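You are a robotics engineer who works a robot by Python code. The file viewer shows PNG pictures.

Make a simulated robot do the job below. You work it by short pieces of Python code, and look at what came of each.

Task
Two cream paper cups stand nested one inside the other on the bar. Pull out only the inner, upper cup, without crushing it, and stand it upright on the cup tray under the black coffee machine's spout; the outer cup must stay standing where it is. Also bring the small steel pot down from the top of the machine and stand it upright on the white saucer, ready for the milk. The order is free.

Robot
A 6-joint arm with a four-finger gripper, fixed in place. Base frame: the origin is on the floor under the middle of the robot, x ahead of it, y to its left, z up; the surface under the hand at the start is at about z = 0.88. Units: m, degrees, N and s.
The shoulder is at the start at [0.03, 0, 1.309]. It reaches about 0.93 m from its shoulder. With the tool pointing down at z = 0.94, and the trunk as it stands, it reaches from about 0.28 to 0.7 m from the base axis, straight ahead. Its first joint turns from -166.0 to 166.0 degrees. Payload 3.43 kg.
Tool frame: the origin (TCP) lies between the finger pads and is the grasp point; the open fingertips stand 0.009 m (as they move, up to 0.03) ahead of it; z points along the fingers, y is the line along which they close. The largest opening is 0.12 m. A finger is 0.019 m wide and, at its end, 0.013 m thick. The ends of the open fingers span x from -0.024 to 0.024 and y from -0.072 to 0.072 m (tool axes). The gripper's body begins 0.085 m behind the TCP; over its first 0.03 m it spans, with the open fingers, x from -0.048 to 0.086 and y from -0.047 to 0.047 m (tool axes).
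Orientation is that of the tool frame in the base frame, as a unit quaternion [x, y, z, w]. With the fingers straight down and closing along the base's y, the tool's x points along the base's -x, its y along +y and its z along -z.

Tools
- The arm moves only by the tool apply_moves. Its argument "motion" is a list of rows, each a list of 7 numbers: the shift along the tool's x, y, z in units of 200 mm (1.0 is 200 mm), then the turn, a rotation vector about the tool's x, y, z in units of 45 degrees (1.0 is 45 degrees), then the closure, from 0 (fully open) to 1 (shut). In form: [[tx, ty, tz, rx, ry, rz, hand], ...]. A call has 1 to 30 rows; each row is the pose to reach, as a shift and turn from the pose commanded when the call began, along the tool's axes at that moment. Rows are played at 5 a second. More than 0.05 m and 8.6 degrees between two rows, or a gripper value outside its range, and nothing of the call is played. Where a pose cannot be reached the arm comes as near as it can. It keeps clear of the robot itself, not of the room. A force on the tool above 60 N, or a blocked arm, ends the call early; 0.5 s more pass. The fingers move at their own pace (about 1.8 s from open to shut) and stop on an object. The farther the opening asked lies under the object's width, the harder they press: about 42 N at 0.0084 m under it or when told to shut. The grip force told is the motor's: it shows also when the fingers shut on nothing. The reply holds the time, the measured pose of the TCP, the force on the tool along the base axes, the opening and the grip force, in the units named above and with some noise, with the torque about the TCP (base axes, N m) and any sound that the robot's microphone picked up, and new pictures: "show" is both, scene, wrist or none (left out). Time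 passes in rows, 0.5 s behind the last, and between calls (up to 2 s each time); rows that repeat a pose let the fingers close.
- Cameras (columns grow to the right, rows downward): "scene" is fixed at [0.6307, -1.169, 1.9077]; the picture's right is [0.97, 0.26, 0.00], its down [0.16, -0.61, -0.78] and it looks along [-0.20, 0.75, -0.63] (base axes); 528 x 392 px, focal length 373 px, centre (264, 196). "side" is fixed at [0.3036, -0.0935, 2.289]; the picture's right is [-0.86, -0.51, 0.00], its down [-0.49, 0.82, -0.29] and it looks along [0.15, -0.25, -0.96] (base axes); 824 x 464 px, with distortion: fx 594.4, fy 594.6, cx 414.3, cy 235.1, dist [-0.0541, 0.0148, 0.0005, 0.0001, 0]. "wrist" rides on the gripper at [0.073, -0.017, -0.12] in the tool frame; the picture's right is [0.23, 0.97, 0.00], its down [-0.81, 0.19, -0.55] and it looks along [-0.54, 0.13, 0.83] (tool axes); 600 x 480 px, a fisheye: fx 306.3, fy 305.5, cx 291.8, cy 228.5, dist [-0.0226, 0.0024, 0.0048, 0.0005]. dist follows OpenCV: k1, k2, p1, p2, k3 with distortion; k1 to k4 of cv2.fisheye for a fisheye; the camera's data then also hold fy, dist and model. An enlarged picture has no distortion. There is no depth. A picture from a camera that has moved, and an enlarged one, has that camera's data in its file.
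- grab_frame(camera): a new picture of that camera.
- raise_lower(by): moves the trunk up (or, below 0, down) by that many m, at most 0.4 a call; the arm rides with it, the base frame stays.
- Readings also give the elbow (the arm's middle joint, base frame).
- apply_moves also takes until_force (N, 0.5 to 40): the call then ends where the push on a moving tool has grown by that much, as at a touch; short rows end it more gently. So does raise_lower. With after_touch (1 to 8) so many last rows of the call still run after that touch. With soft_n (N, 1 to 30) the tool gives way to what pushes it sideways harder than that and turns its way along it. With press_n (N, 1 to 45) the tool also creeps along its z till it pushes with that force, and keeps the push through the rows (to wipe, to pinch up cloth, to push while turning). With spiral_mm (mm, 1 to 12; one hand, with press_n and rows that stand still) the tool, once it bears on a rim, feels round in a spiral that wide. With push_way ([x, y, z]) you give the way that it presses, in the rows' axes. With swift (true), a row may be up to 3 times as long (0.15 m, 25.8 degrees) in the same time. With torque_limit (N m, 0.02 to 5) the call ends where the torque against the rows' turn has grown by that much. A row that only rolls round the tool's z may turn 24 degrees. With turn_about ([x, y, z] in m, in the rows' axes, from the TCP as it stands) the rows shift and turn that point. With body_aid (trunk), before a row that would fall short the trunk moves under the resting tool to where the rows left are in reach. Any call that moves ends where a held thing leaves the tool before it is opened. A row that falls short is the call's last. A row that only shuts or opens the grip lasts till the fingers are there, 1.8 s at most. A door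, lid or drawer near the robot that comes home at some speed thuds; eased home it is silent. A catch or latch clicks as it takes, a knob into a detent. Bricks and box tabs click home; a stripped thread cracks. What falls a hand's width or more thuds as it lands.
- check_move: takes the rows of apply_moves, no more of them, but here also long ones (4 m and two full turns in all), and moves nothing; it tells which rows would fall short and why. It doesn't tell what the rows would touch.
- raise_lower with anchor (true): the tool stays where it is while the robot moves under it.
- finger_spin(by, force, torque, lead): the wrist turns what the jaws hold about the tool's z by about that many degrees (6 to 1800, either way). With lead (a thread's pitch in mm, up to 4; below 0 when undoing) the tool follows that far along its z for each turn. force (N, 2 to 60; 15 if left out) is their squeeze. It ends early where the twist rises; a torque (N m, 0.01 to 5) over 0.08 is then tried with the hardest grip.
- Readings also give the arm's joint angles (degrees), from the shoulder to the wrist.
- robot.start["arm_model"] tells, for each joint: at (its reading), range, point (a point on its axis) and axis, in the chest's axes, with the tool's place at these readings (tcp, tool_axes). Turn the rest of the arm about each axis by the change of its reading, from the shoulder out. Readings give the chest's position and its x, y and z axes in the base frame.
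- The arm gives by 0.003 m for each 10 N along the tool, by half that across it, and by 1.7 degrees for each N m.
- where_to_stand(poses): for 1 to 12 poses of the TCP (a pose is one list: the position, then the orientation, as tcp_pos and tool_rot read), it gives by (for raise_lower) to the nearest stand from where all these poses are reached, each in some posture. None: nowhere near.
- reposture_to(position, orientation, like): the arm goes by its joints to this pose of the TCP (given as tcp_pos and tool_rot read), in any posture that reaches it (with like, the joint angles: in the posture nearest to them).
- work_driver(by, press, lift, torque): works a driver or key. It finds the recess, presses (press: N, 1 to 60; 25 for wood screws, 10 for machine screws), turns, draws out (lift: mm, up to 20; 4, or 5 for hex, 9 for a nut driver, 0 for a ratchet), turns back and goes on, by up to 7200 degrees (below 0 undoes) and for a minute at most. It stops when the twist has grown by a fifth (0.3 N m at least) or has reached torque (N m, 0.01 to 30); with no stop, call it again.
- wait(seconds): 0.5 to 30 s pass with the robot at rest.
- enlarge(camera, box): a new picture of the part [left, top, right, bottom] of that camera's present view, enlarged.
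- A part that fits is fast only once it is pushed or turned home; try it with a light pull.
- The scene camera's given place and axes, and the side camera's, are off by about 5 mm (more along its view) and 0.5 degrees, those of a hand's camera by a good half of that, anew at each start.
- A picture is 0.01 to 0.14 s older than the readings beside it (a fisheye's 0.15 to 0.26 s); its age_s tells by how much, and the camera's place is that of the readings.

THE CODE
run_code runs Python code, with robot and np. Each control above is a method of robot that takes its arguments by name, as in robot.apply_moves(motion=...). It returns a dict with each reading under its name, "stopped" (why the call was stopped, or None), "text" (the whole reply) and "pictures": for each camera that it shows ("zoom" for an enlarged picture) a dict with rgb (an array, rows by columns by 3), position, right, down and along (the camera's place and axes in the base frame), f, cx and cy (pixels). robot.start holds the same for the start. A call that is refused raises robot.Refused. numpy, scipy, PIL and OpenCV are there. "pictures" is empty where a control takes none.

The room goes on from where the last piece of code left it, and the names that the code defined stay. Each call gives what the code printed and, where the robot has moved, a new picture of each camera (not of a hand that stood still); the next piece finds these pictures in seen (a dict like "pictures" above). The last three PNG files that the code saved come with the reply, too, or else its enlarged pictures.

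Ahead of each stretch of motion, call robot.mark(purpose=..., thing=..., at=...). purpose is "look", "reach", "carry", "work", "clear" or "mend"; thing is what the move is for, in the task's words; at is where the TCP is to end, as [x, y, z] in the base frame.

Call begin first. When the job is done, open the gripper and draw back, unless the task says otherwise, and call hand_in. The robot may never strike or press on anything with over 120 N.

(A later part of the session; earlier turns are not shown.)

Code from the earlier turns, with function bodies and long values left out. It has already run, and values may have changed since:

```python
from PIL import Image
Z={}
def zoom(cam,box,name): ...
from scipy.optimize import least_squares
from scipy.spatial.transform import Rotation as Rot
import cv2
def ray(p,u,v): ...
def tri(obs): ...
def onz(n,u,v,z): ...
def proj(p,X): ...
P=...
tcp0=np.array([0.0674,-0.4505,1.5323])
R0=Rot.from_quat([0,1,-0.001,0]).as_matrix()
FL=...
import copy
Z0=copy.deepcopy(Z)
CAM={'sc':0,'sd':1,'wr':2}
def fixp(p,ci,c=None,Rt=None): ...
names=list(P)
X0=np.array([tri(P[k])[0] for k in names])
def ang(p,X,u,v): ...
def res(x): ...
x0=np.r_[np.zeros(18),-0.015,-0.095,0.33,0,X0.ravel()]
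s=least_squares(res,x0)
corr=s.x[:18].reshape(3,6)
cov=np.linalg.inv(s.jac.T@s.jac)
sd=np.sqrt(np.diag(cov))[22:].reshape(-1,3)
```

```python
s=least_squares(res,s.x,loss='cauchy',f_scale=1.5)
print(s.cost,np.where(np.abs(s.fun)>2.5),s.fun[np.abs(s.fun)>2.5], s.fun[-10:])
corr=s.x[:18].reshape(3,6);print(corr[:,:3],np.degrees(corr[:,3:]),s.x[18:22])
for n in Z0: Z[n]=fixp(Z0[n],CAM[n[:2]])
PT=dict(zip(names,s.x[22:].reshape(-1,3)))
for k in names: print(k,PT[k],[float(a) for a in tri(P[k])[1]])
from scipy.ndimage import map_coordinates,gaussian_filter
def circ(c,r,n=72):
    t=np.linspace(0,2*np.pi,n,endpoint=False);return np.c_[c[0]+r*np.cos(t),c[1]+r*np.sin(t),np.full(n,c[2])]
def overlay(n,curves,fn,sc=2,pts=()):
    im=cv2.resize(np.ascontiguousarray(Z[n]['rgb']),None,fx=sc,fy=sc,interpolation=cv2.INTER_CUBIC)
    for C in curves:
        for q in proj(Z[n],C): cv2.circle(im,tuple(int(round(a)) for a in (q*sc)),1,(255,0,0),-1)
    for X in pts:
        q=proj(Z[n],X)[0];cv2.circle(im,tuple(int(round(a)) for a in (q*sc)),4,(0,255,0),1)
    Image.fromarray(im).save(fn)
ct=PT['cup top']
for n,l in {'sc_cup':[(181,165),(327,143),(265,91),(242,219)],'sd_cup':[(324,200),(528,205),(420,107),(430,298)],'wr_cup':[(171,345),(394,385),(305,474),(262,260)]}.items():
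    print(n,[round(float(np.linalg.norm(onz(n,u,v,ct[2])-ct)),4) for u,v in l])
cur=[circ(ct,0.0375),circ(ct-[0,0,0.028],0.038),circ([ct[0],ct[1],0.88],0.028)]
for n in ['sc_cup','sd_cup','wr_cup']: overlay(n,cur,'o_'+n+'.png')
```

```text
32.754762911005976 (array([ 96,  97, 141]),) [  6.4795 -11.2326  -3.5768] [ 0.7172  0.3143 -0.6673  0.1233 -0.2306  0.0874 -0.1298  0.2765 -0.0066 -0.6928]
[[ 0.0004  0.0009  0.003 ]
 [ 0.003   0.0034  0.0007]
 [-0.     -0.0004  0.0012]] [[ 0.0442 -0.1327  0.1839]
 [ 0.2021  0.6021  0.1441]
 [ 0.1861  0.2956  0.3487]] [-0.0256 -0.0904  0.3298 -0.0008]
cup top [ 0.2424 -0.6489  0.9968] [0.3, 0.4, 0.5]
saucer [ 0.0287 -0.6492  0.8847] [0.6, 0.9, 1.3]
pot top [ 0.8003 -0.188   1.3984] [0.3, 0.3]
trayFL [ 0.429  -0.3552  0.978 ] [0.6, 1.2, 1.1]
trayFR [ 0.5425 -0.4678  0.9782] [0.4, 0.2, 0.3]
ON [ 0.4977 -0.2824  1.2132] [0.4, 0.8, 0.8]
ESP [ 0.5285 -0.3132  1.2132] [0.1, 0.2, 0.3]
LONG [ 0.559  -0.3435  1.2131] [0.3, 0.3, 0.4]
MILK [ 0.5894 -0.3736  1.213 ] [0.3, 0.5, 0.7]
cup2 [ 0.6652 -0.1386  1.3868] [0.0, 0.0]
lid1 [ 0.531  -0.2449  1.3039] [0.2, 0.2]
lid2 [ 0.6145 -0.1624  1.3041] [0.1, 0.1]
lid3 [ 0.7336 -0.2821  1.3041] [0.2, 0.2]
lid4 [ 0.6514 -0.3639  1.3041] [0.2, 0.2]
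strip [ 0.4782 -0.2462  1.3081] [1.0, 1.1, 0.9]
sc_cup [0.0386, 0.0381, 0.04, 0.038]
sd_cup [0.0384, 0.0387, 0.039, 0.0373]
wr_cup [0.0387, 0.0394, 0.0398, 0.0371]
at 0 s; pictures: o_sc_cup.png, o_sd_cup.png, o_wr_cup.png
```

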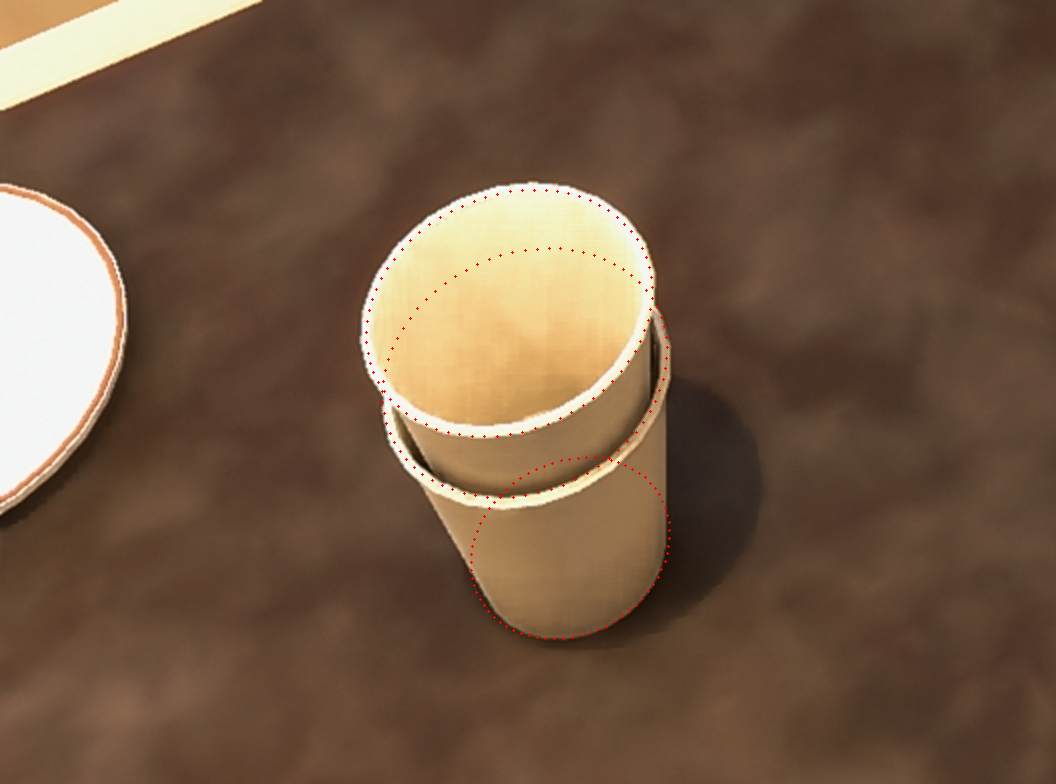

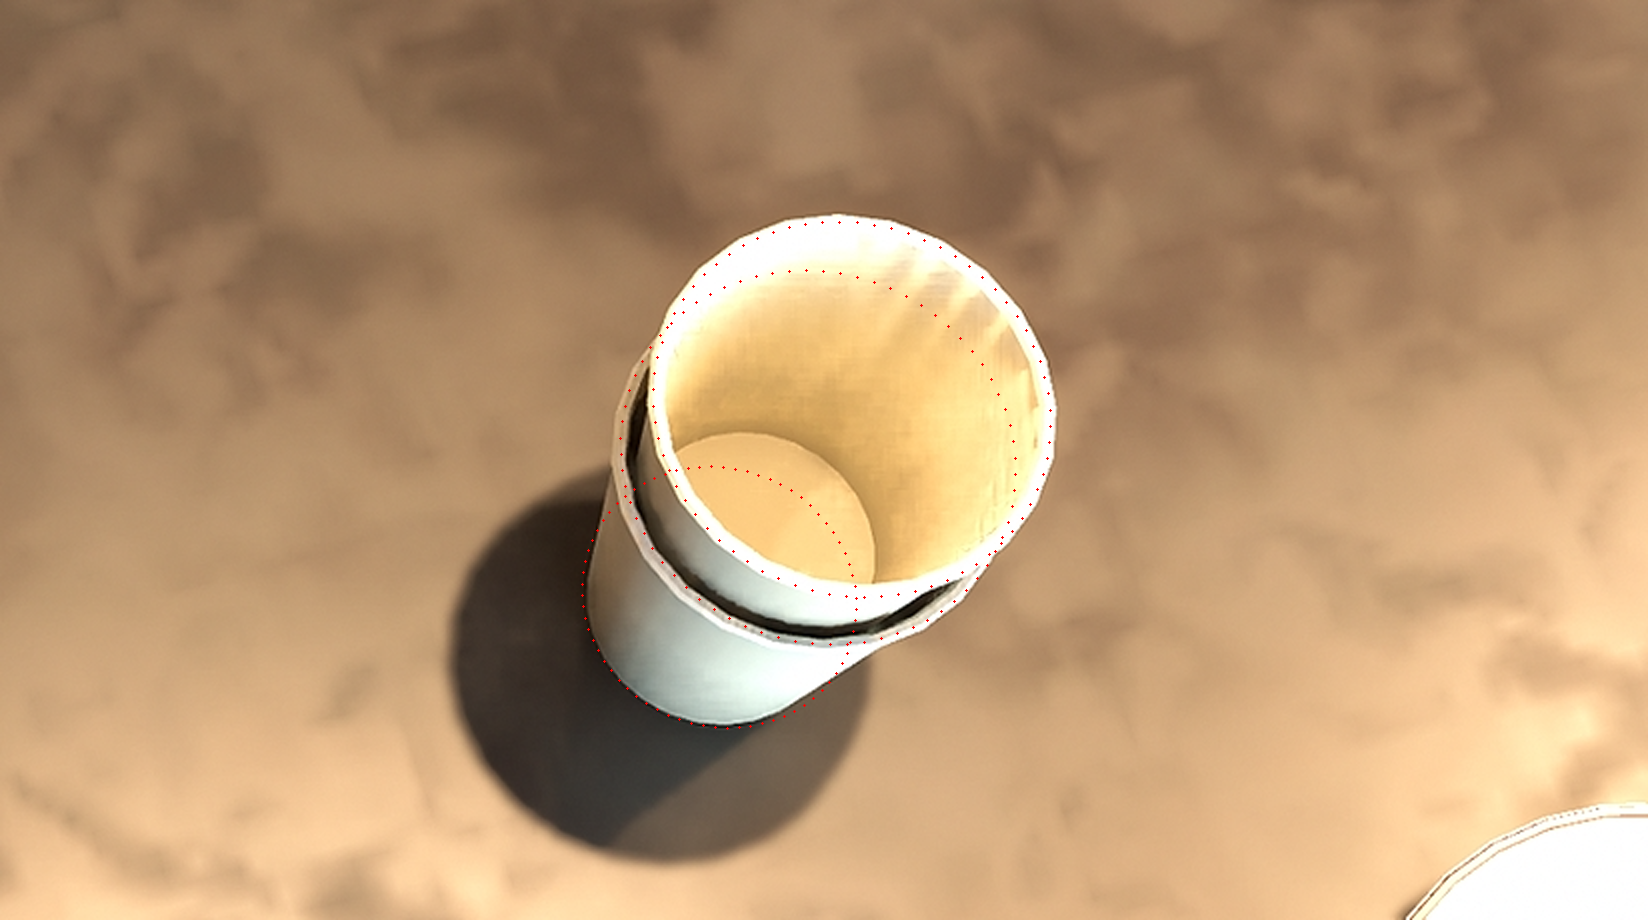

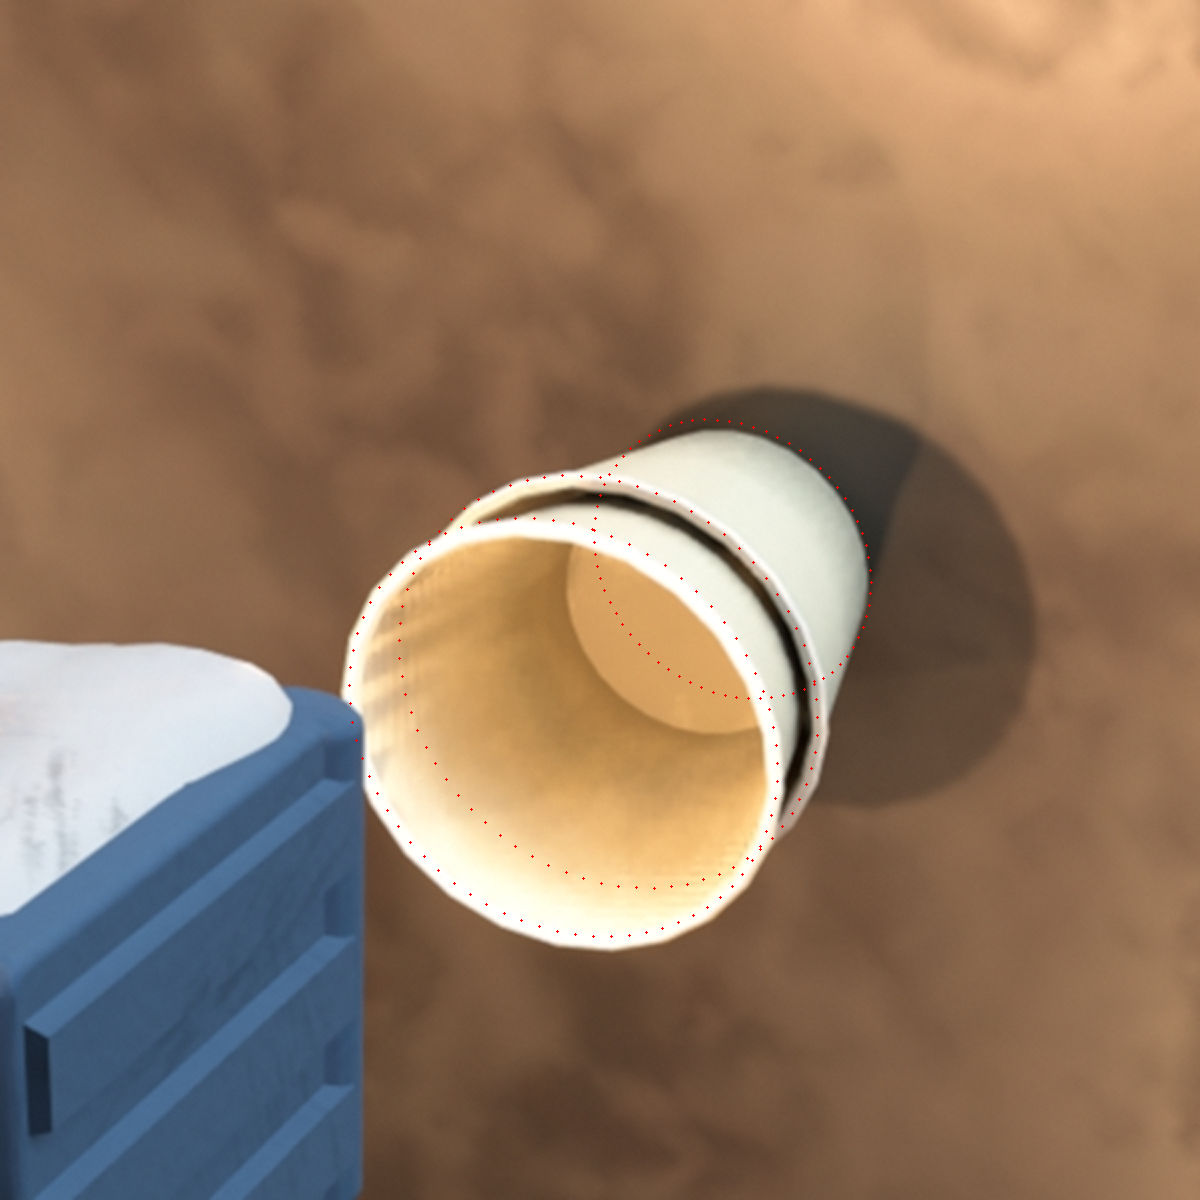

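```python
vv=PT['ON']-PT['MILK']+PT['trayFL']-PT['trayFR']+PT['lid1']-PT['lid4'];vv[2]=0;vv/=np.linalg.norm(vv)
uu=np.array([vv[1],-vv[0],0]);O=(PT['trayFL']+PT['trayFR'])/2;O[2]=0
print(uu,vv,O)
def M(X): X=np.array(X)-O;return np.array([X@uu,X@vv,X[2]])
def W(u,v,z): return O+uu*u+vv*v+np.array([0,0,z])
def onplane(n,u,v,ax,val):
    o,d=ray(Z[n],u,v);return o+d*(val-(o-O)@ax)/(d@ax)
for k in names: print(k,M(PT[k]))
Q={'sp top L front':[('sc_sp',141,181),('sd_sp',487,250),('wr_sp',296,238)],
'sp top R front':[('sc_sp',222,262),('sd_sp',437,62),('wr_sp',126,308)],
'sp bot L front':[('sc_sp',133,272),('sd_sp',498,312),('wr_sp',300,101)],
'sp bot R front':[('sc_sp',212,355),('wr_sp',137,174)],
'sp back top R':[('sc_sp',363,203),('wr_sp',268,447)],
'sp back top L':[('sc_sp',284,128),('wr_sp',434,375)],
'tray back L':[('sc_tray',229,159),('sd_tray',353,378),('wr_tray',388,209)],
'tray handle L':[('sc_tray',148,251),('sd_tray',546,294),('wr_tray',258,73)],
'tray handle R':[('sc_tray',192,315),('sd_tray',512,156),('wr_tray',151,128)],
'fr handle top':[('sc_tray',300,216),('sd_top',641,0),('wr_tray',5,300)],
'fr handle bot':[('sc_tray',286,336),('sd_top',640,56),('wr_tray',5,300)],
}
for k,o in Q.items():
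    x,e=tri(o);print(k,M(x),[float(a) for a in e])
print('nozzle',M(onplane('wr_sp',236,120,vv,0)))
print('box bottom R',M(onplane('sc_sp',243,333,vv,-0.032)),M(onplane('sc_sp',356,277,vv,-0.032)))
pt=PT['pot top']
for n,l in {'sc_pot':[(195,113),(350,137),(255,89),(290,161)],'sd_pot':[(212,215),(455,190),(345,91),(320,316)]}.items():
    print(n,[round(float(np.linalg.norm(onz(n,u,v,pt[2])-pt)),4) for u,v in l])
cur=[circ(pt,0.041),circ([pt[0],pt[1],1.30],0.046),circ([pt[0],pt[1],1.33],0.048)]
for n in ['sc_pot','sd_pot']: overlay(n,cur,'o_'+n+'.png')
```

```text
[0.7039 0.7103 0.    ] [-0.7103  0.7039  0.    ] [ 0.4858 -0.4115  0.    ]
cup top [-0.34    0.0058  0.9968]
saucer [-0.4905  0.1574  0.8847]
pot top [ 0.3802 -0.0661  1.3984]
trayFL [0.0001 0.0799 0.978 ]
trayFR [-0.0001 -0.0799  0.9782]
ON [0.1001 0.0824 1.2132]
ESP [0.0999 0.0389 1.2132]
LONG [ 0.0999 -0.0042  1.2131]
MILK [ 0.0999 -0.0469  1.213 ]
cup2 [0.3202 0.0646 1.3868]
lid1 [0.1502 0.0851 1.3039]
lid2 [0.2676 0.084  1.3041]
lid3 [ 0.2664 -0.085   1.3041]
lid4 [ 0.1504 -0.0842  1.3041]
strip [0.1121 0.1217 1.3081]
sp top L front [0.0326 0.0325 1.1782] [0.7, 0.6, 0.3]
sp top R front [ 0.0328 -0.0336  1.177 ] [1.1, 0.2, 1.3]
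sp bot L front [0.0313 0.0347 1.1162] [0.4, 1.3, 1.3]
sp bot R front [ 0.031  -0.034   1.1167] [0.9, 0.9]
sp back top R [ 0.1161 -0.033   1.1761] [0.1, 0.1]
sp back top L [0.1178 0.0334 1.1737] [0.3, 0.3]
tray back L [0.1007 0.0818 0.9828] [2.5, 3.0, 1.2]
tray handle L [-0.0283  0.0487  0.9368] [0.3, 0.8, 1.0]
tray handle R [-0.0312 -0.0462  0.9367] [0.9, 0.3, 1.2]
fr handle top [-0.0221 -0.1535  1.1412] [38.8, 39.7, 57.8]
fr handle bot [-0.0142 -0.1717  1.039 ] [0.6, 2.1, 2.2]
nozzle [ 0.041  -0.      1.0986]
box bottom R [ 0.051  -0.032   1.1206] [ 0.1189 -0.032   1.1246]
sc_pot [0.0359, 0.0363, 0.0369, 0.0344]
sd_pot [0.0353, 0.0362, 0.0358, 0.0356]
at 0 s; pictures: o_sc_pot.png, o_sd_pot.png
```

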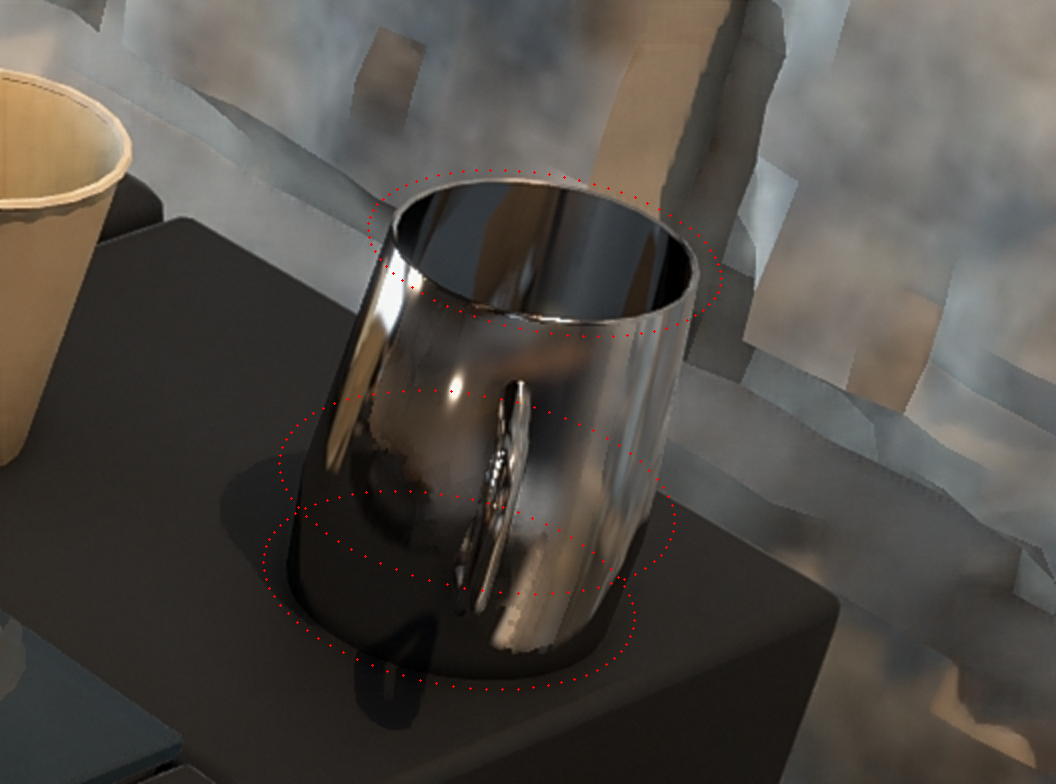

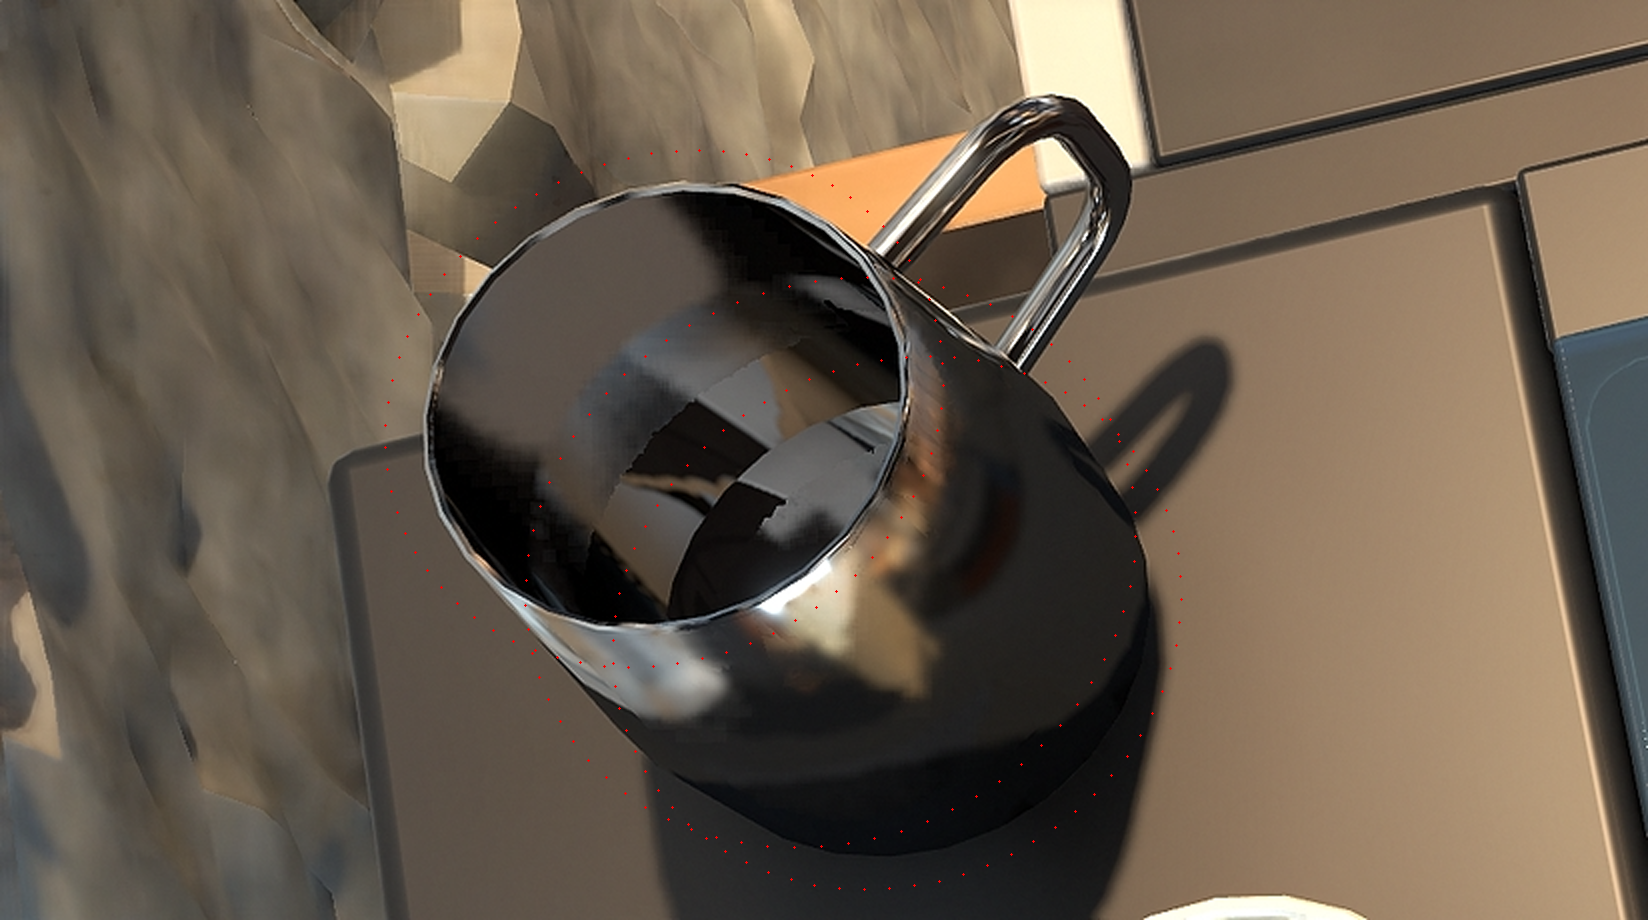

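```python
def T(X): return R0.T@(np.array(X)-tcp0)
def ontool(n,u,v,ax,val):
    o,d=ray(Z[n],u,v);o=T(o);d=R0.T@d;return o+d*(val-o[ax])/d[ax]
print('pivots',[ontool('wr_gripL',u,v,0,x) for u,v,x in [(463,480,.03),(238,227,.026),(379,144,.026)]])
print('pads',[ontool('wr_gripL',u,v,1,-.06) for u,v in [(502,117),(443,150),(502,195),(452,232),(436,168),(347,240),(502,215),(457,272),(502,278),(460,328)]])
print('scene knuckles',[ontool('sc_grip',u,v,0,-.026) for u,v in [(272,267),(286,318),(295,192),(391,185),(402,233)]])
print('cam box',[ontool('sc_grip',u,v,1,-.035) for u,v in [(112,102),(138,78),(165,108),(140,131)]])
print('box2',[T(tri(o)[0]) for o in [[('sc_grip',358,163),('sd_grip',352,170)],[('sc_grip',349,104),('sd_grip',396,140)],[('sc_grip',322,121),('sd_grip',421,80)]]])
for k,o in {'h top attach':[('sc_pot',258,194),('sd_pot',441,131)],'h corner':[('sc_pot',250,230),('sd_pot',525,55)],'h low':[('sc_pot',239,302),('sd_pot',553,115)]}.items():
    x,e=tri(o);d=x-pt;print(k,x,np.hypot(*d[:2]),np.degrees(np.arctan2(d[1],d[0])),e)
for a in(-98,-101,-104):
    nn=np.array([-np.sin(np.radians(a)),np.cos(np.radians(a)),0])
    for u,v in[(441,131),(505,65),(530,55),(556,90),(548,125),(507,180)]:
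        x=onplane('sd_pot',u,v,nn,(pt-O)@nn);print(a,round(np.hypot(*(x-pt)[:2]),4),round(x[2],4))
print('top corner',M(tri([('sc_pot',417,299),('sd_pot',173,232)])[0]),tri([('sc_pot',417,299),('sd_pot',173,232)])[1])
print('top corner L',M(tri([('sc_top',443,95),('sd_top',220,333)])[0]))
print('tank lid',M(tri([('sc_top',97,129),('sd_top',545,345)])[0]),M(tri([('sc_top',116,114),('sd_top',527,333)])[0]),M(tri([('sc_top',222,223),('sd_top',513,163)])[0]))
cur=[circ(pt,0.036),circ([pt[0],pt[1],1.30],0.040),circ([pt[0],pt[1],1.32],0.042),circ([pt[0],pt[1],1.35],0.0405),circ([pt[0],pt[1],1.375],0.038)]
for n in ['sc_pot','sd_pot']: overlay(n,cur,'o_'+n+'.png')
```

```text
pivots [array([ 0.03  , -0.0296, -0.0924]), array([ 0.026 , -0.0708, -0.0583]), array([ 0.026 , -0.0699, -0.026 ])]
pads [array([ 0.0226, -0.06  ,  0.0091]), array([ 0.0261, -0.06  , -0.0233]), array([ 0.0016, -0.06  ,  0.0095]), array([ 0.0073, -0.06  , -0.0212]), array([ 0.0238, -0.06  , -0.0265]), array([ 0.0243, -0.06  , -0.0544]), array([-0.0045, -0.06  ,  0.0096]), array([-0.0039, -0.06  , -0.0197]), array([-0.0254, -0.06  ,  0.01  ]), array([-0.0203, -0.06  , -0.0195])]
scene knuckles [array([-0.026 , -0.0745, -0.0554]), array([-0.026 , -0.0755, -0.0219]), array([-0.026 , -0.0343, -0.0883]), array([-0.026 ,  0.0683, -0.0578]), array([-0.026 ,  0.0685, -0.023 ])]
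cam box [array([ 0.0891, -0.035 , -0.1348]), array([ 0.0636, -0.035 , -0.1507]), array([ 0.0509, -0.035 , -0.1339]), array([ 0.0754, -0.035 , -0.1182])]
box2 [array([-0.0455,  0.0112, -0.0927]), array([-0.0474,  0.0121, -0.1299]), array([-0.0468, -0.0168, -0.1276])]
h top attach [ 0.7964 -0.2254  1.3807] 0.037627038558016315 -96.0023631537096 [np.float64(0.3), np.float64(0.3)]
h corner [ 0.7908 -0.259   1.3796] 0.0716258695200344 -97.62030181359627 [np.float64(1.1), np.float64(1.1)]
h low [ 0.7951 -0.2545  1.3364] 0.06674491023952754 -94.48791166163205 [np.float64(2.1), np.float64(2.1)]
-98 0.0375 1.3824
-98 0.0653 1.3827
-98 0.0731 1.3762
-98 0.0725 1.3496
-98 0.0634 1.3377
-98 0.0421 1.332
-101 0.0374 1.3859
-101 0.0648 1.3887
-101 0.0725 1.383
-101 0.0719 1.3565
-101 0.0629 1.3438
-101 0.0419 1.3361
-104 0.0373 1.3894
-104 0.0644 1.3947
-104 0.0721 1.3897
-104 0.0715 1.3633
-104 0.0626 1.3499
-104 0.0418 1.3402
top corner [ 0.4655 -0.1179  1.2968] [np.float64(0.8), np.float64(0.8)]
top corner L [0.4631 0.1157 1.2995]
tank lid [0.1689 0.2057 1.3086] [0.1801 0.194  1.325 ] [0.1578 0.0291 1.3233]
at 0 s; pictures: o_sc_pot.png, o_sd_pot.png
```

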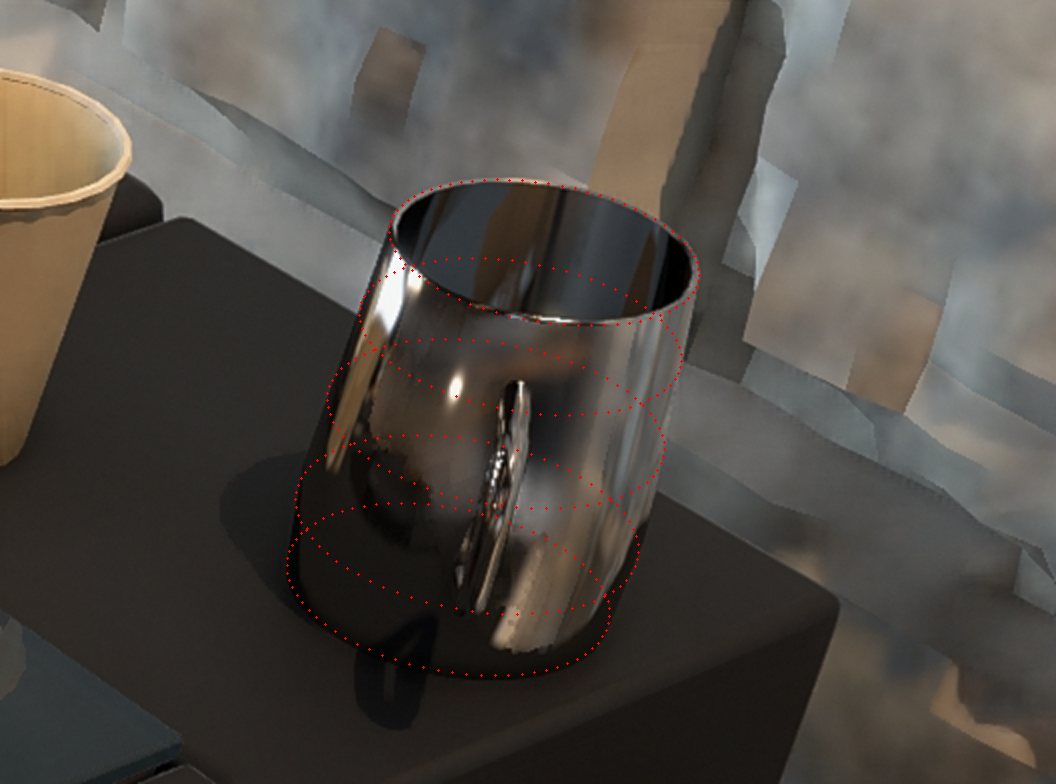

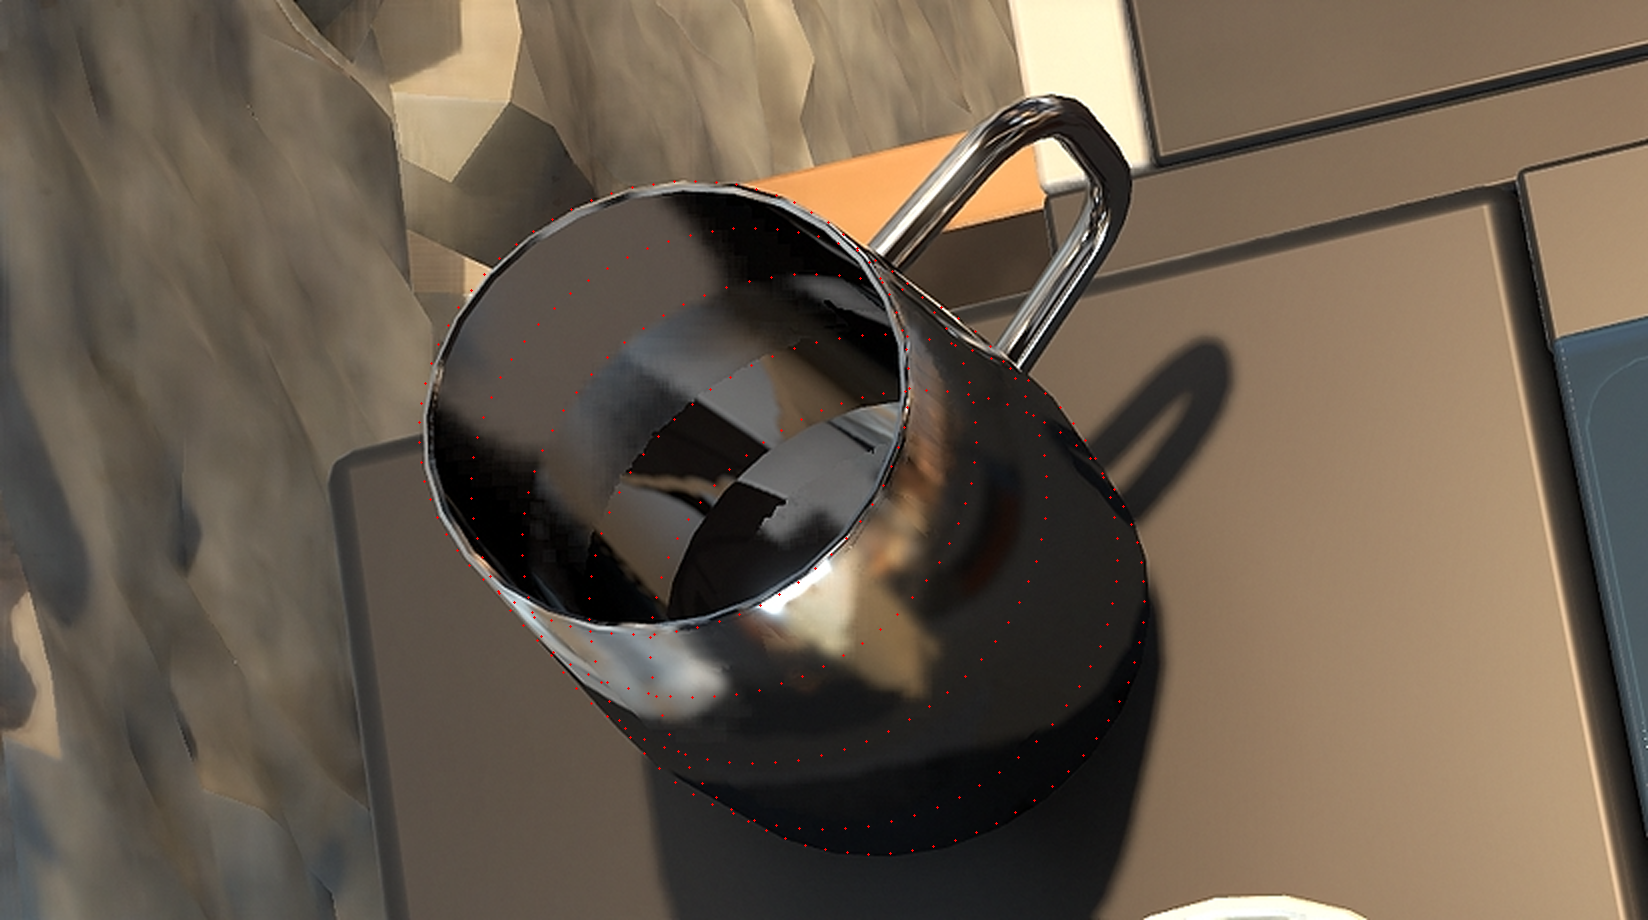

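```python
def zoom(cam,box,name):
    p=robot.enlarge(camera=cam,box=box)['pictures']['zoom']; Z0[name]=p; Z[name]=fixp(p,CAM[name[:2]])
    Image.fromarray(p['rgb']).save(name+'.png'); return Z[name]
zoom('scene',[300,0,528,200],'sc_wall')
zoom('side',[0,100,330,464],'sd_wall')
Z['sc_full']=fixp(robot.start['pictures']['scene'],0)
print('bar end',M(onz('sc_full',478,301,.88)),'bar edges',M(onz('sc_full',140,286,.88)),M(onz('sc_full',350,385,.88)))
print('black wall foot',onz('sc_full',262,223,0),onz('sc_full',240,195,0))
print('fridge front bottom',M(onz('sc_full',360,378,.885)))
x=onplane('sc_full',388,298,uu,M(onz('sc_full',360,378,.885))[0]);print('fridge top',M(x))
print([M(onz('sc_full',u,v,x[2])) for u,v in[(324,237),(424,196),(487,239)]])
print('fr handle top',M(onplane('sc_tray',300,216,vv,-.172)))
am=robot.start['arm_model'];idx=[0,1,3,4,5,6]
AX=np.array(am['axis'])[idx];AX/=np.linalg.norm(AX,axis=1)[:,None];PP=np.array(am['point'])[idx];AT=np.array(am['at'])[idx];RG=np.array(am['range'])[idx]
Rt0=Rot.from_matrix(np.array(am['tool_axes']).T).as_matrix()
def fk(q,cz):
    R=np.eye(3);t=np.array([0.0003,-0.0004,cz]);pts=[]
    for a,p,d in zip(AX,PP,np.radians(np.array(q)-AT)):
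        pts.append(R@p+t);Ri=Rot.from_rotvec(a*d).as_matrix();t=R@(p-Ri@p)+t;R=R@Ri
    return R@np.array(am['tcp'])+t,R@Rt0,np.array(pts)
def ik(p,R,cz,q0):
    def f(q):
        a,B,_=fk(q,cz);return np.r_[(a-p)*5,Rot.from_matrix(B@R.T).as_rotvec(),(q-q0)*2e-6]
    s=least_squares(f,q0,method='lm');return s.x,np.linalg.norm(s.fun[:6])
def ori(h,tilt,camup=False):
    h,t=np.radians([h,tilt]);z=np.array([np.cos(h)*np.cos(t),np.sin(h)*np.cos(t),-np.sin(t)])
    y=np.array([-np.sin(h),np.cos(h),0])*(-1 if camup else 1)
    return np.c_[np.cross(y,z),y,z]
for cz in(1.31,1.41,1.51):
  for h in(-45,-55,-65):
    for t in(35,45):
        R=ori(h,t);p=np.r_[pt[:2],1.365]-R[:,2]*0.005
        q,e=ik(p,R,cz,np.array([10,50,40,30,50,0.]));print(cz,h,t,q.round(0),round(e,4))
for cz in(1.11,1.21,1.31,1.41):
  for nm,p,h,t in[('cup',np.r_[ct[:2],1.0],-72,0),('cup',np.r_[ct[:2],1.0],-45,0),('tray',W(.04,0,1.07),30,0),('tray',W(.04,0,1.07),20,10)]:
        q,e=ik(p,ori(h,t),cz,np.array([70,80,70,30,-50,-30.]));print(nm,cz,h,t,q.round(0),round(e,4))
```

```text
bar end [ 0.5265 -0.3581  0.88  ] bar edges [-0.4003  0.259   0.88  ] [-0.006  -0.3529  0.88  ]
black wall foot [0.0864 0.7983 0.    ] [-0.1745  1.0757  0.    ]
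fridge front bottom [ 0.0275 -0.3537  0.885 ]
fridge top [ 0.0275 -0.3563  1.2461]
[array([ 0.0222, -0.1446,  1.2461]), array([ 0.3627, -0.1588,  1.2461]), array([ 0.3621, -0.3539,  1.2461])]
fr handle top [-0.0155 -0.172   1.2039]
1.31 -45 35 [  4.  50.  45. -47.  48.  62.] 0.0
1.31 -45 45 [  5.  64.  12. -29.  68.  42.] 0.0108
1.31 -55 35 [  2.  62.  22. -47.  64.  62.] 0.0
1.31 -55 45 [  4.  65.  12. -35.  71.  53.] 0.0775
1.31 -65 35 [  0.  68.  12. -50.  72.  67.] 0.0862
1.31 -65 45 [  2.  66.  12. -40.  73.  62.] 0.1552
1.41 -45 35 [  4.  54.  57. -59.  39.  79.] 0.0
1.41 -45 45 [  5.  58.  43. -37.  48.  57.] 0.0
1.41 -55 35 [  2.  60.  44. -56.  52.  80.] 0.0
1.41 -55 45 [  4.  68.  21. -38.  64.  61.] 0.0
1.41 -65 35 [  0.  76.  12. -52.  70.  74.] 0.0182
1.41 -65 45 [  2.  73.  12. -41.  71.  67.] 0.0752
1.51 -45 35 [  4.  61.  61. 107. -34. -84.] 0.0
1.51 -45 45 [   5.   63.   50.  314.   39. -291.] 0.0
1.51 -55 35 [  2.  67.  48. -65.  47.  93.] 0.0
1.51 -55 45 [   4.   70.   36.  315.   52. -287.] 0.0
1.51 -65 35 [ -0.  80.  20. -56.  64.  84.] 0.0
1.51 -65 45 [  2.  81.  12. -43.  67.  73.] 0.0376
cup 1.11 -72 0 [ 72.  52. 111.   0. -72.  -0.] 0.0
cup 1.11 -45 0 [ 86.  55. 102. -43. -72.  16.] 0.0
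tray 1.11 30 0 [ 62.  57.  78. -91. -91.  45.] 0.0
tray 1.11 20 10 [ 61.  46.  91. -91. -77.  44.] 0.0
cup 1.21 -72 0 [ 72.  67. 103.   0. -80.  -0.] 0.0
cup 1.21 -45 0 [ 86.  69.  94. -42. -77.  11.] 0.0
tray 1.21 30 0 [ 62.  69.  73. -92. -91.  38.] 0.0
tray 1.21 20 10 [ 61.  58.  88. -88. -77.  34.] 0.0
cup 1.31 -72 0 [ 72.  83.  90.   0. -83.  -0.] 0.0
cup 1.31 -45 0 [ 86.  85.  81. -42. -79.  10.] 0.0
tray 1.31 30 0 [ 62.  83.  62. -92. -91.  35.] 0.0
tray 1.31 20 10 [ 61.  72.  81. -87. -77.  28.] 0.0
cup 1.41 -72 0 [ 72.  99.  71.   0. -80.  -0.] 0.0
cup 1.41 -45 0 [ 86. 102.  60. -42. -76.  12.] 0.0
tray 1.41 30 0 [ 62. 102.  38. -92. -91.  39.] 0.0
tray 1.41 20 10 [ 61.  87.  67. -87. -77.  26.] 0.0
at 0 s; pictures: sc_wall.png, sd_wall.png
```

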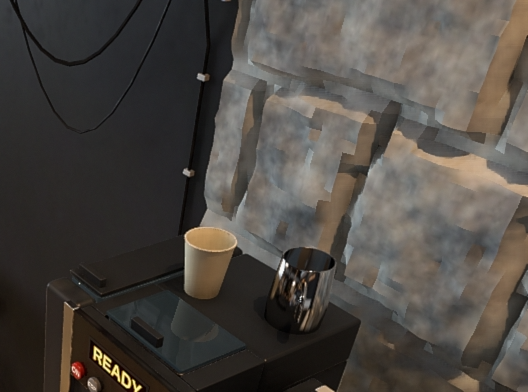

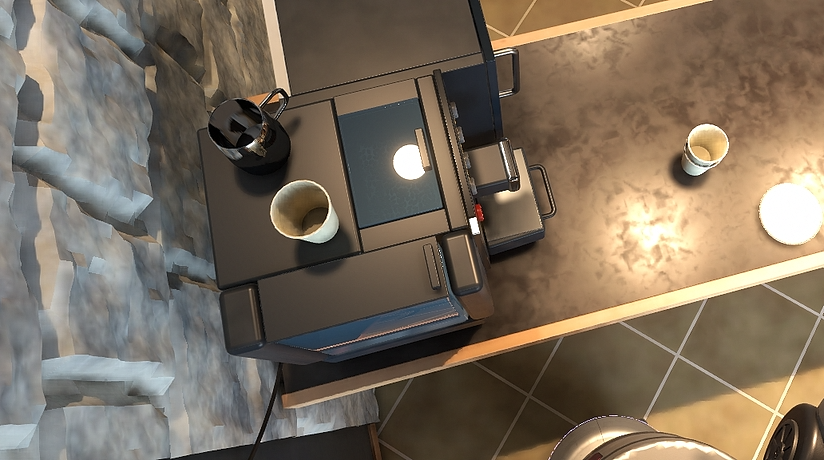

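```python
print('stone wall foot',M(onz('sd_wall',380,400,0)),M(onz('sd_wall',378,420,0)))
def boxpts(lo,hi,st=0.006):
    g=np.stack(np.meshgrid(*[np.linspace(a,b,max(2,int((b-a)/st)+1)) for a,b in zip(lo,hi)],indexing='ij'),-1)
    m=np.zeros(g.shape[:3],bool);m[[0,-1]]=1;m[:,[0,-1]]=1;m[:,:,[0,-1]]=1
    return g[m]
def tipz(w): return 0.009+np.sqrt(.052**2-(w/2+.011-.031)**2)-np.sqrt(.052**2-.04**2)
def cylpts(r,z0,z1): return np.concatenate([circ([0,0,z],r,36) for z in np.arange(z0,z1,0.01)])
def hand(w):
    tz=tipz(w);kz=tz-0.066;ky=w/2+.011
    f=[boxpts([-.024,w/2,kz],[.024,w/2+.014,tz],.004),boxpts([-.027,ky-.01,kz-.01],[.027,ky+.011,kz+.01]),boxpts([-.027,ky-.008,kz+.024],[.027,ky+.01,kz+.042])]
    for a in np.linspace(0,1,6):
        y=.031+(ky-.031)*a;z=-.09+(kz+.09)*a;f.append(boxpts([-.024,y-.009,z-.009],[.024,y+.009,z+.009]))
    f=np.concatenate(f);f=np.r_[f,f*[1,-1,1]]
    return {'fing':f,'body':boxpts([-.036,-.047,-.15],[.036,.047,-.085]),'box':boxpts([-.05,-.02,-.132],[-.03,.016,-.088]),'cam':boxpts([.04,-.04,-.16],[.092,.005,-.112]),'wrist':np.r_[cylpts(.045,-.19,-.15),cylpts(.065,-.31,-.19)]}
def sd_cyl(X,c,r0,r1,z0,z1):
    r=r0+(r1-r0)*np.clip((X[:,2]-z0)/(z1-z0),0,1)
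    a=np.hypot(X[:,0]-c[0],X[:,1]-c[1])-r;b=np.maximum(z0-X[:,2],X[:,2]-z1)
    return np.hypot(np.maximum(a,0),np.maximum(b,0))+np.minimum(np.maximum(a,b),0)
def sd_box(Y,lo,hi):
    d=np.maximum(np.array(lo)-Y,Y-np.array(hi));return np.linalg.norm(np.maximum(d,0),axis=1)+np.minimum(d.max(1),0)
MM=np.c_[uu,vv,[0,0,1]]
def mb(lo,hi): return lambda X: sd_box((X-O)@MM,lo,hi)
Rh=Rot.from_euler('z',-97.5,degrees=True).as_matrix()
ENV={'cup2':lambda X:sd_cyl(X,PT['cup2'],.027,.0385,1.3,1.389),
'pot':lambda X:sd_cyl(X,pt,.044,.036,1.3,1.399),
'handle':lambda X:sd_box((X-[pt[0],pt[1],0])@Rh,[.03,-.0035,1.328],[.077,.0035,1.387]),
'mach':mb([.1,-.135,.88],[.47,.22,1.31]),'knob1':mb([.155,-.035,1.3],[.18,.035,1.325]),'knob2':mb([.175,.13,1.3],[.2,.2,1.326]),
'spout':mb([.03,-.038,1.112],[.12,.038,1.183]),'nozzle':mb([.04,-.01,1.09],[.06,.01,1.12]),'tray':mb([-.005,-.085,.88],[.11,.085,.978]),'trayh':mb([-.037,-.055,.93],[0,.055,.943]),
'fridge':mb([.022,-.357,.88],[.365,-.143,1.25]),'frh':mb([-.024,-.18,1.03],[.03,-.164,1.215]),
'bar':mb([-2,-.36,.8],[.53,.26,.88]),'wall':mb([.53,-2,0],[1,2,3]),
'cups':lambda X:sd_cyl(X,ct,.03,.041,.88,.998)}
def clear(p,R,w,skip=(),top=4,extra=None):
    out=[];H=hand(w)
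    if extra is not None: H['held']=extra
    for hn,Hh in H.items():
        X=Hh@R.T+p
        for en,f in ENV.items():
            if en not in skip: out.append((round(float(f(X).min())*1000,1),hn,en))
    return sorted(out)[:top]
for cu in(False,True):
  for h in(-52,-56,-60):
    for t in(35,40,45):
        R=ori(h,t,cu);p=np.r_[pt[:2],1.372]-R[:,2]*(tipz(.08)-0.018)
        q,e=ik(p,R,1.45,np.array([2,60,44,-56,52,80.-180*cu]))
        print(cu,h,t,q.round(0),round(e,3),clear(p,R,.108,('pot',),3),clear(p,R,.08,('pot','cup2'),1))
```

```text
stone wall foot [0.5339 0.2553 0.    ] [0.5506 0.3093 0.    ]
False -52 35 [  2.  60.  51. -61.  46.  85.] 0.0 [(-0.0, 'cam', 'cup2'), (5.7, 'body', 'cup2'), (11.7, 'fing', 'cup2')] [(4.2, 'fing', 'handle')]
False -52 40 [  3.  61.  45. -50.  49.  75.] 0.0 [(2.4, 'cam', 'cup2'), (14.1, 'body', 'cup2'), (16.0, 'fing', 'cup2')] [(3.7, 'fing', 'handle')]
False -52 45 [  4.  64.  37. -41.  54.  65.] 0.0 [(6.2, 'cam', 'cup2'), (17.5, 'fing', 'handle'), (20.6, 'fing', 'cup2')] [(3.4, 'fing', 'handle')]
False -56 35 [  1.  63.  45. -59.  51.  85.] 0.0 [(7.2, 'body', 'cup2'), (8.2, 'cam', 'cup2'), (8.7, 'fing', 'cup2')] [(7.6, 'fing', 'handle')]
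False -56 40 [  2.  64.  38. -49.  55.  75.] 0.0 [(10.8, 'cam', 'cup2'), (11.5, 'fing', 'cup2'), (14.9, 'body', 'cup2')] [(7.1, 'fing', 'handle')]
False -56 45 [  3.  68.  27. -40.  60.  66.] 0.0 [(14.8, 'cam', 'cup2'), (16.6, 'fing', 'cup2'), (21.3, 'fing', 'handle')] [(6.8, 'fing', 'handle')]
False -60 35 [  1.  67.  36. -57.  58.  83.] 0.0 [(5.0, 'fing', 'cup2'), (10.8, 'body', 'cup2'), (17.7, 'cam', 'cup2')] [(10.9, 'fing', 'handle')]
False -60 40 [  2.  70.  27. -48.  62.  74.] 0.0 [(8.2, 'fing', 'cup2'), (17.1, 'body', 'cup2'), (20.1, 'cam', 'cup2')] [(10.4, 'fing', 'handle')]
False -60 45 [  3.  76.  12. -40.  68.  64.] 0.015 [(13.9, 'fing', 'cup2'), (23.6, 'cam', 'cup2'), (24.5, 'body', 'cup2')] [(10.2, 'fing', 'handle')]
True -52 35 [  2.  60.  51. -61.  46. -95.] 0.0 [(5.7, 'body', 'cup2'), (11.7, 'fing', 'cup2'), (19.1, 'fing', 'handle')] [(4.2, 'fing', 'handle')]
True -52 40 [   3.   61.   45.  -50.   49. -105.] 0.0 [(14.1, 'body', 'cup2'), (16.0, 'fing', 'cup2'), (18.2, 'fing', 'handle')] [(3.7, 'fing', 'handle')]
True -52 45 [   4.   64.   37.  -41.   54. -115.] 0.0 [(17.5, 'fing', 'handle'), (20.6, 'fing', 'cup2'), (22.3, 'body', 'cup2')] [(3.4, 'fing', 'handle')]
True -56 35 [  1.  63.  45. -59.  51. -95.] 0.0 [(7.2, 'body', 'cup2'), (8.7, 'fing', 'cup2'), (22.7, 'fing', 'handle')] [(7.6, 'fing', 'handle')]
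True -56 40 [   2.   64.   38.  -49.   54. -105.] 0.0 [(11.5, 'fing', 'cup2'), (14.9, 'body', 'cup2'), (22.0, 'fing', 'handle')] [(7.1, 'fing', 'handle')]
True -56 45 [   3.   68.   27.  -40.   60. -114.] 0.0 [(16.6, 'fing', 'cup2'), (21.3, 'fing', 'handle'), (23.0, 'body', 'cup2')] [(6.8, 'fing', 'handle')]
True -60 35 [  1.  67.  36. -57.  58. -97.] 0.0 [(5.0, 'fing', 'cup2'), (10.8, 'body', 'cup2'), (18.3, 'wrist', 'wall')] [(10.9, 'fing', 'handle')]
True -60 40 [   2.   70.   27.  -48.   62. -106.] 0.0 [(8.2, 'fing', 'cup2'), (17.1, 'body', 'cup2'), (22.5, 'wrist', 'wall')] [(10.4, 'fing', 'handle')]
True -60 45 [   3.   76.   12.  -40.   68. -116.] 0.014 [(13.9, 'fing', 'cup2'), (24.5, 'body', 'cup2'), (25.0, 'fing', 'handle')] [(10.2, 'fing', 'handle')]
at 0 s; pictures: none, as the robot has not moved
```

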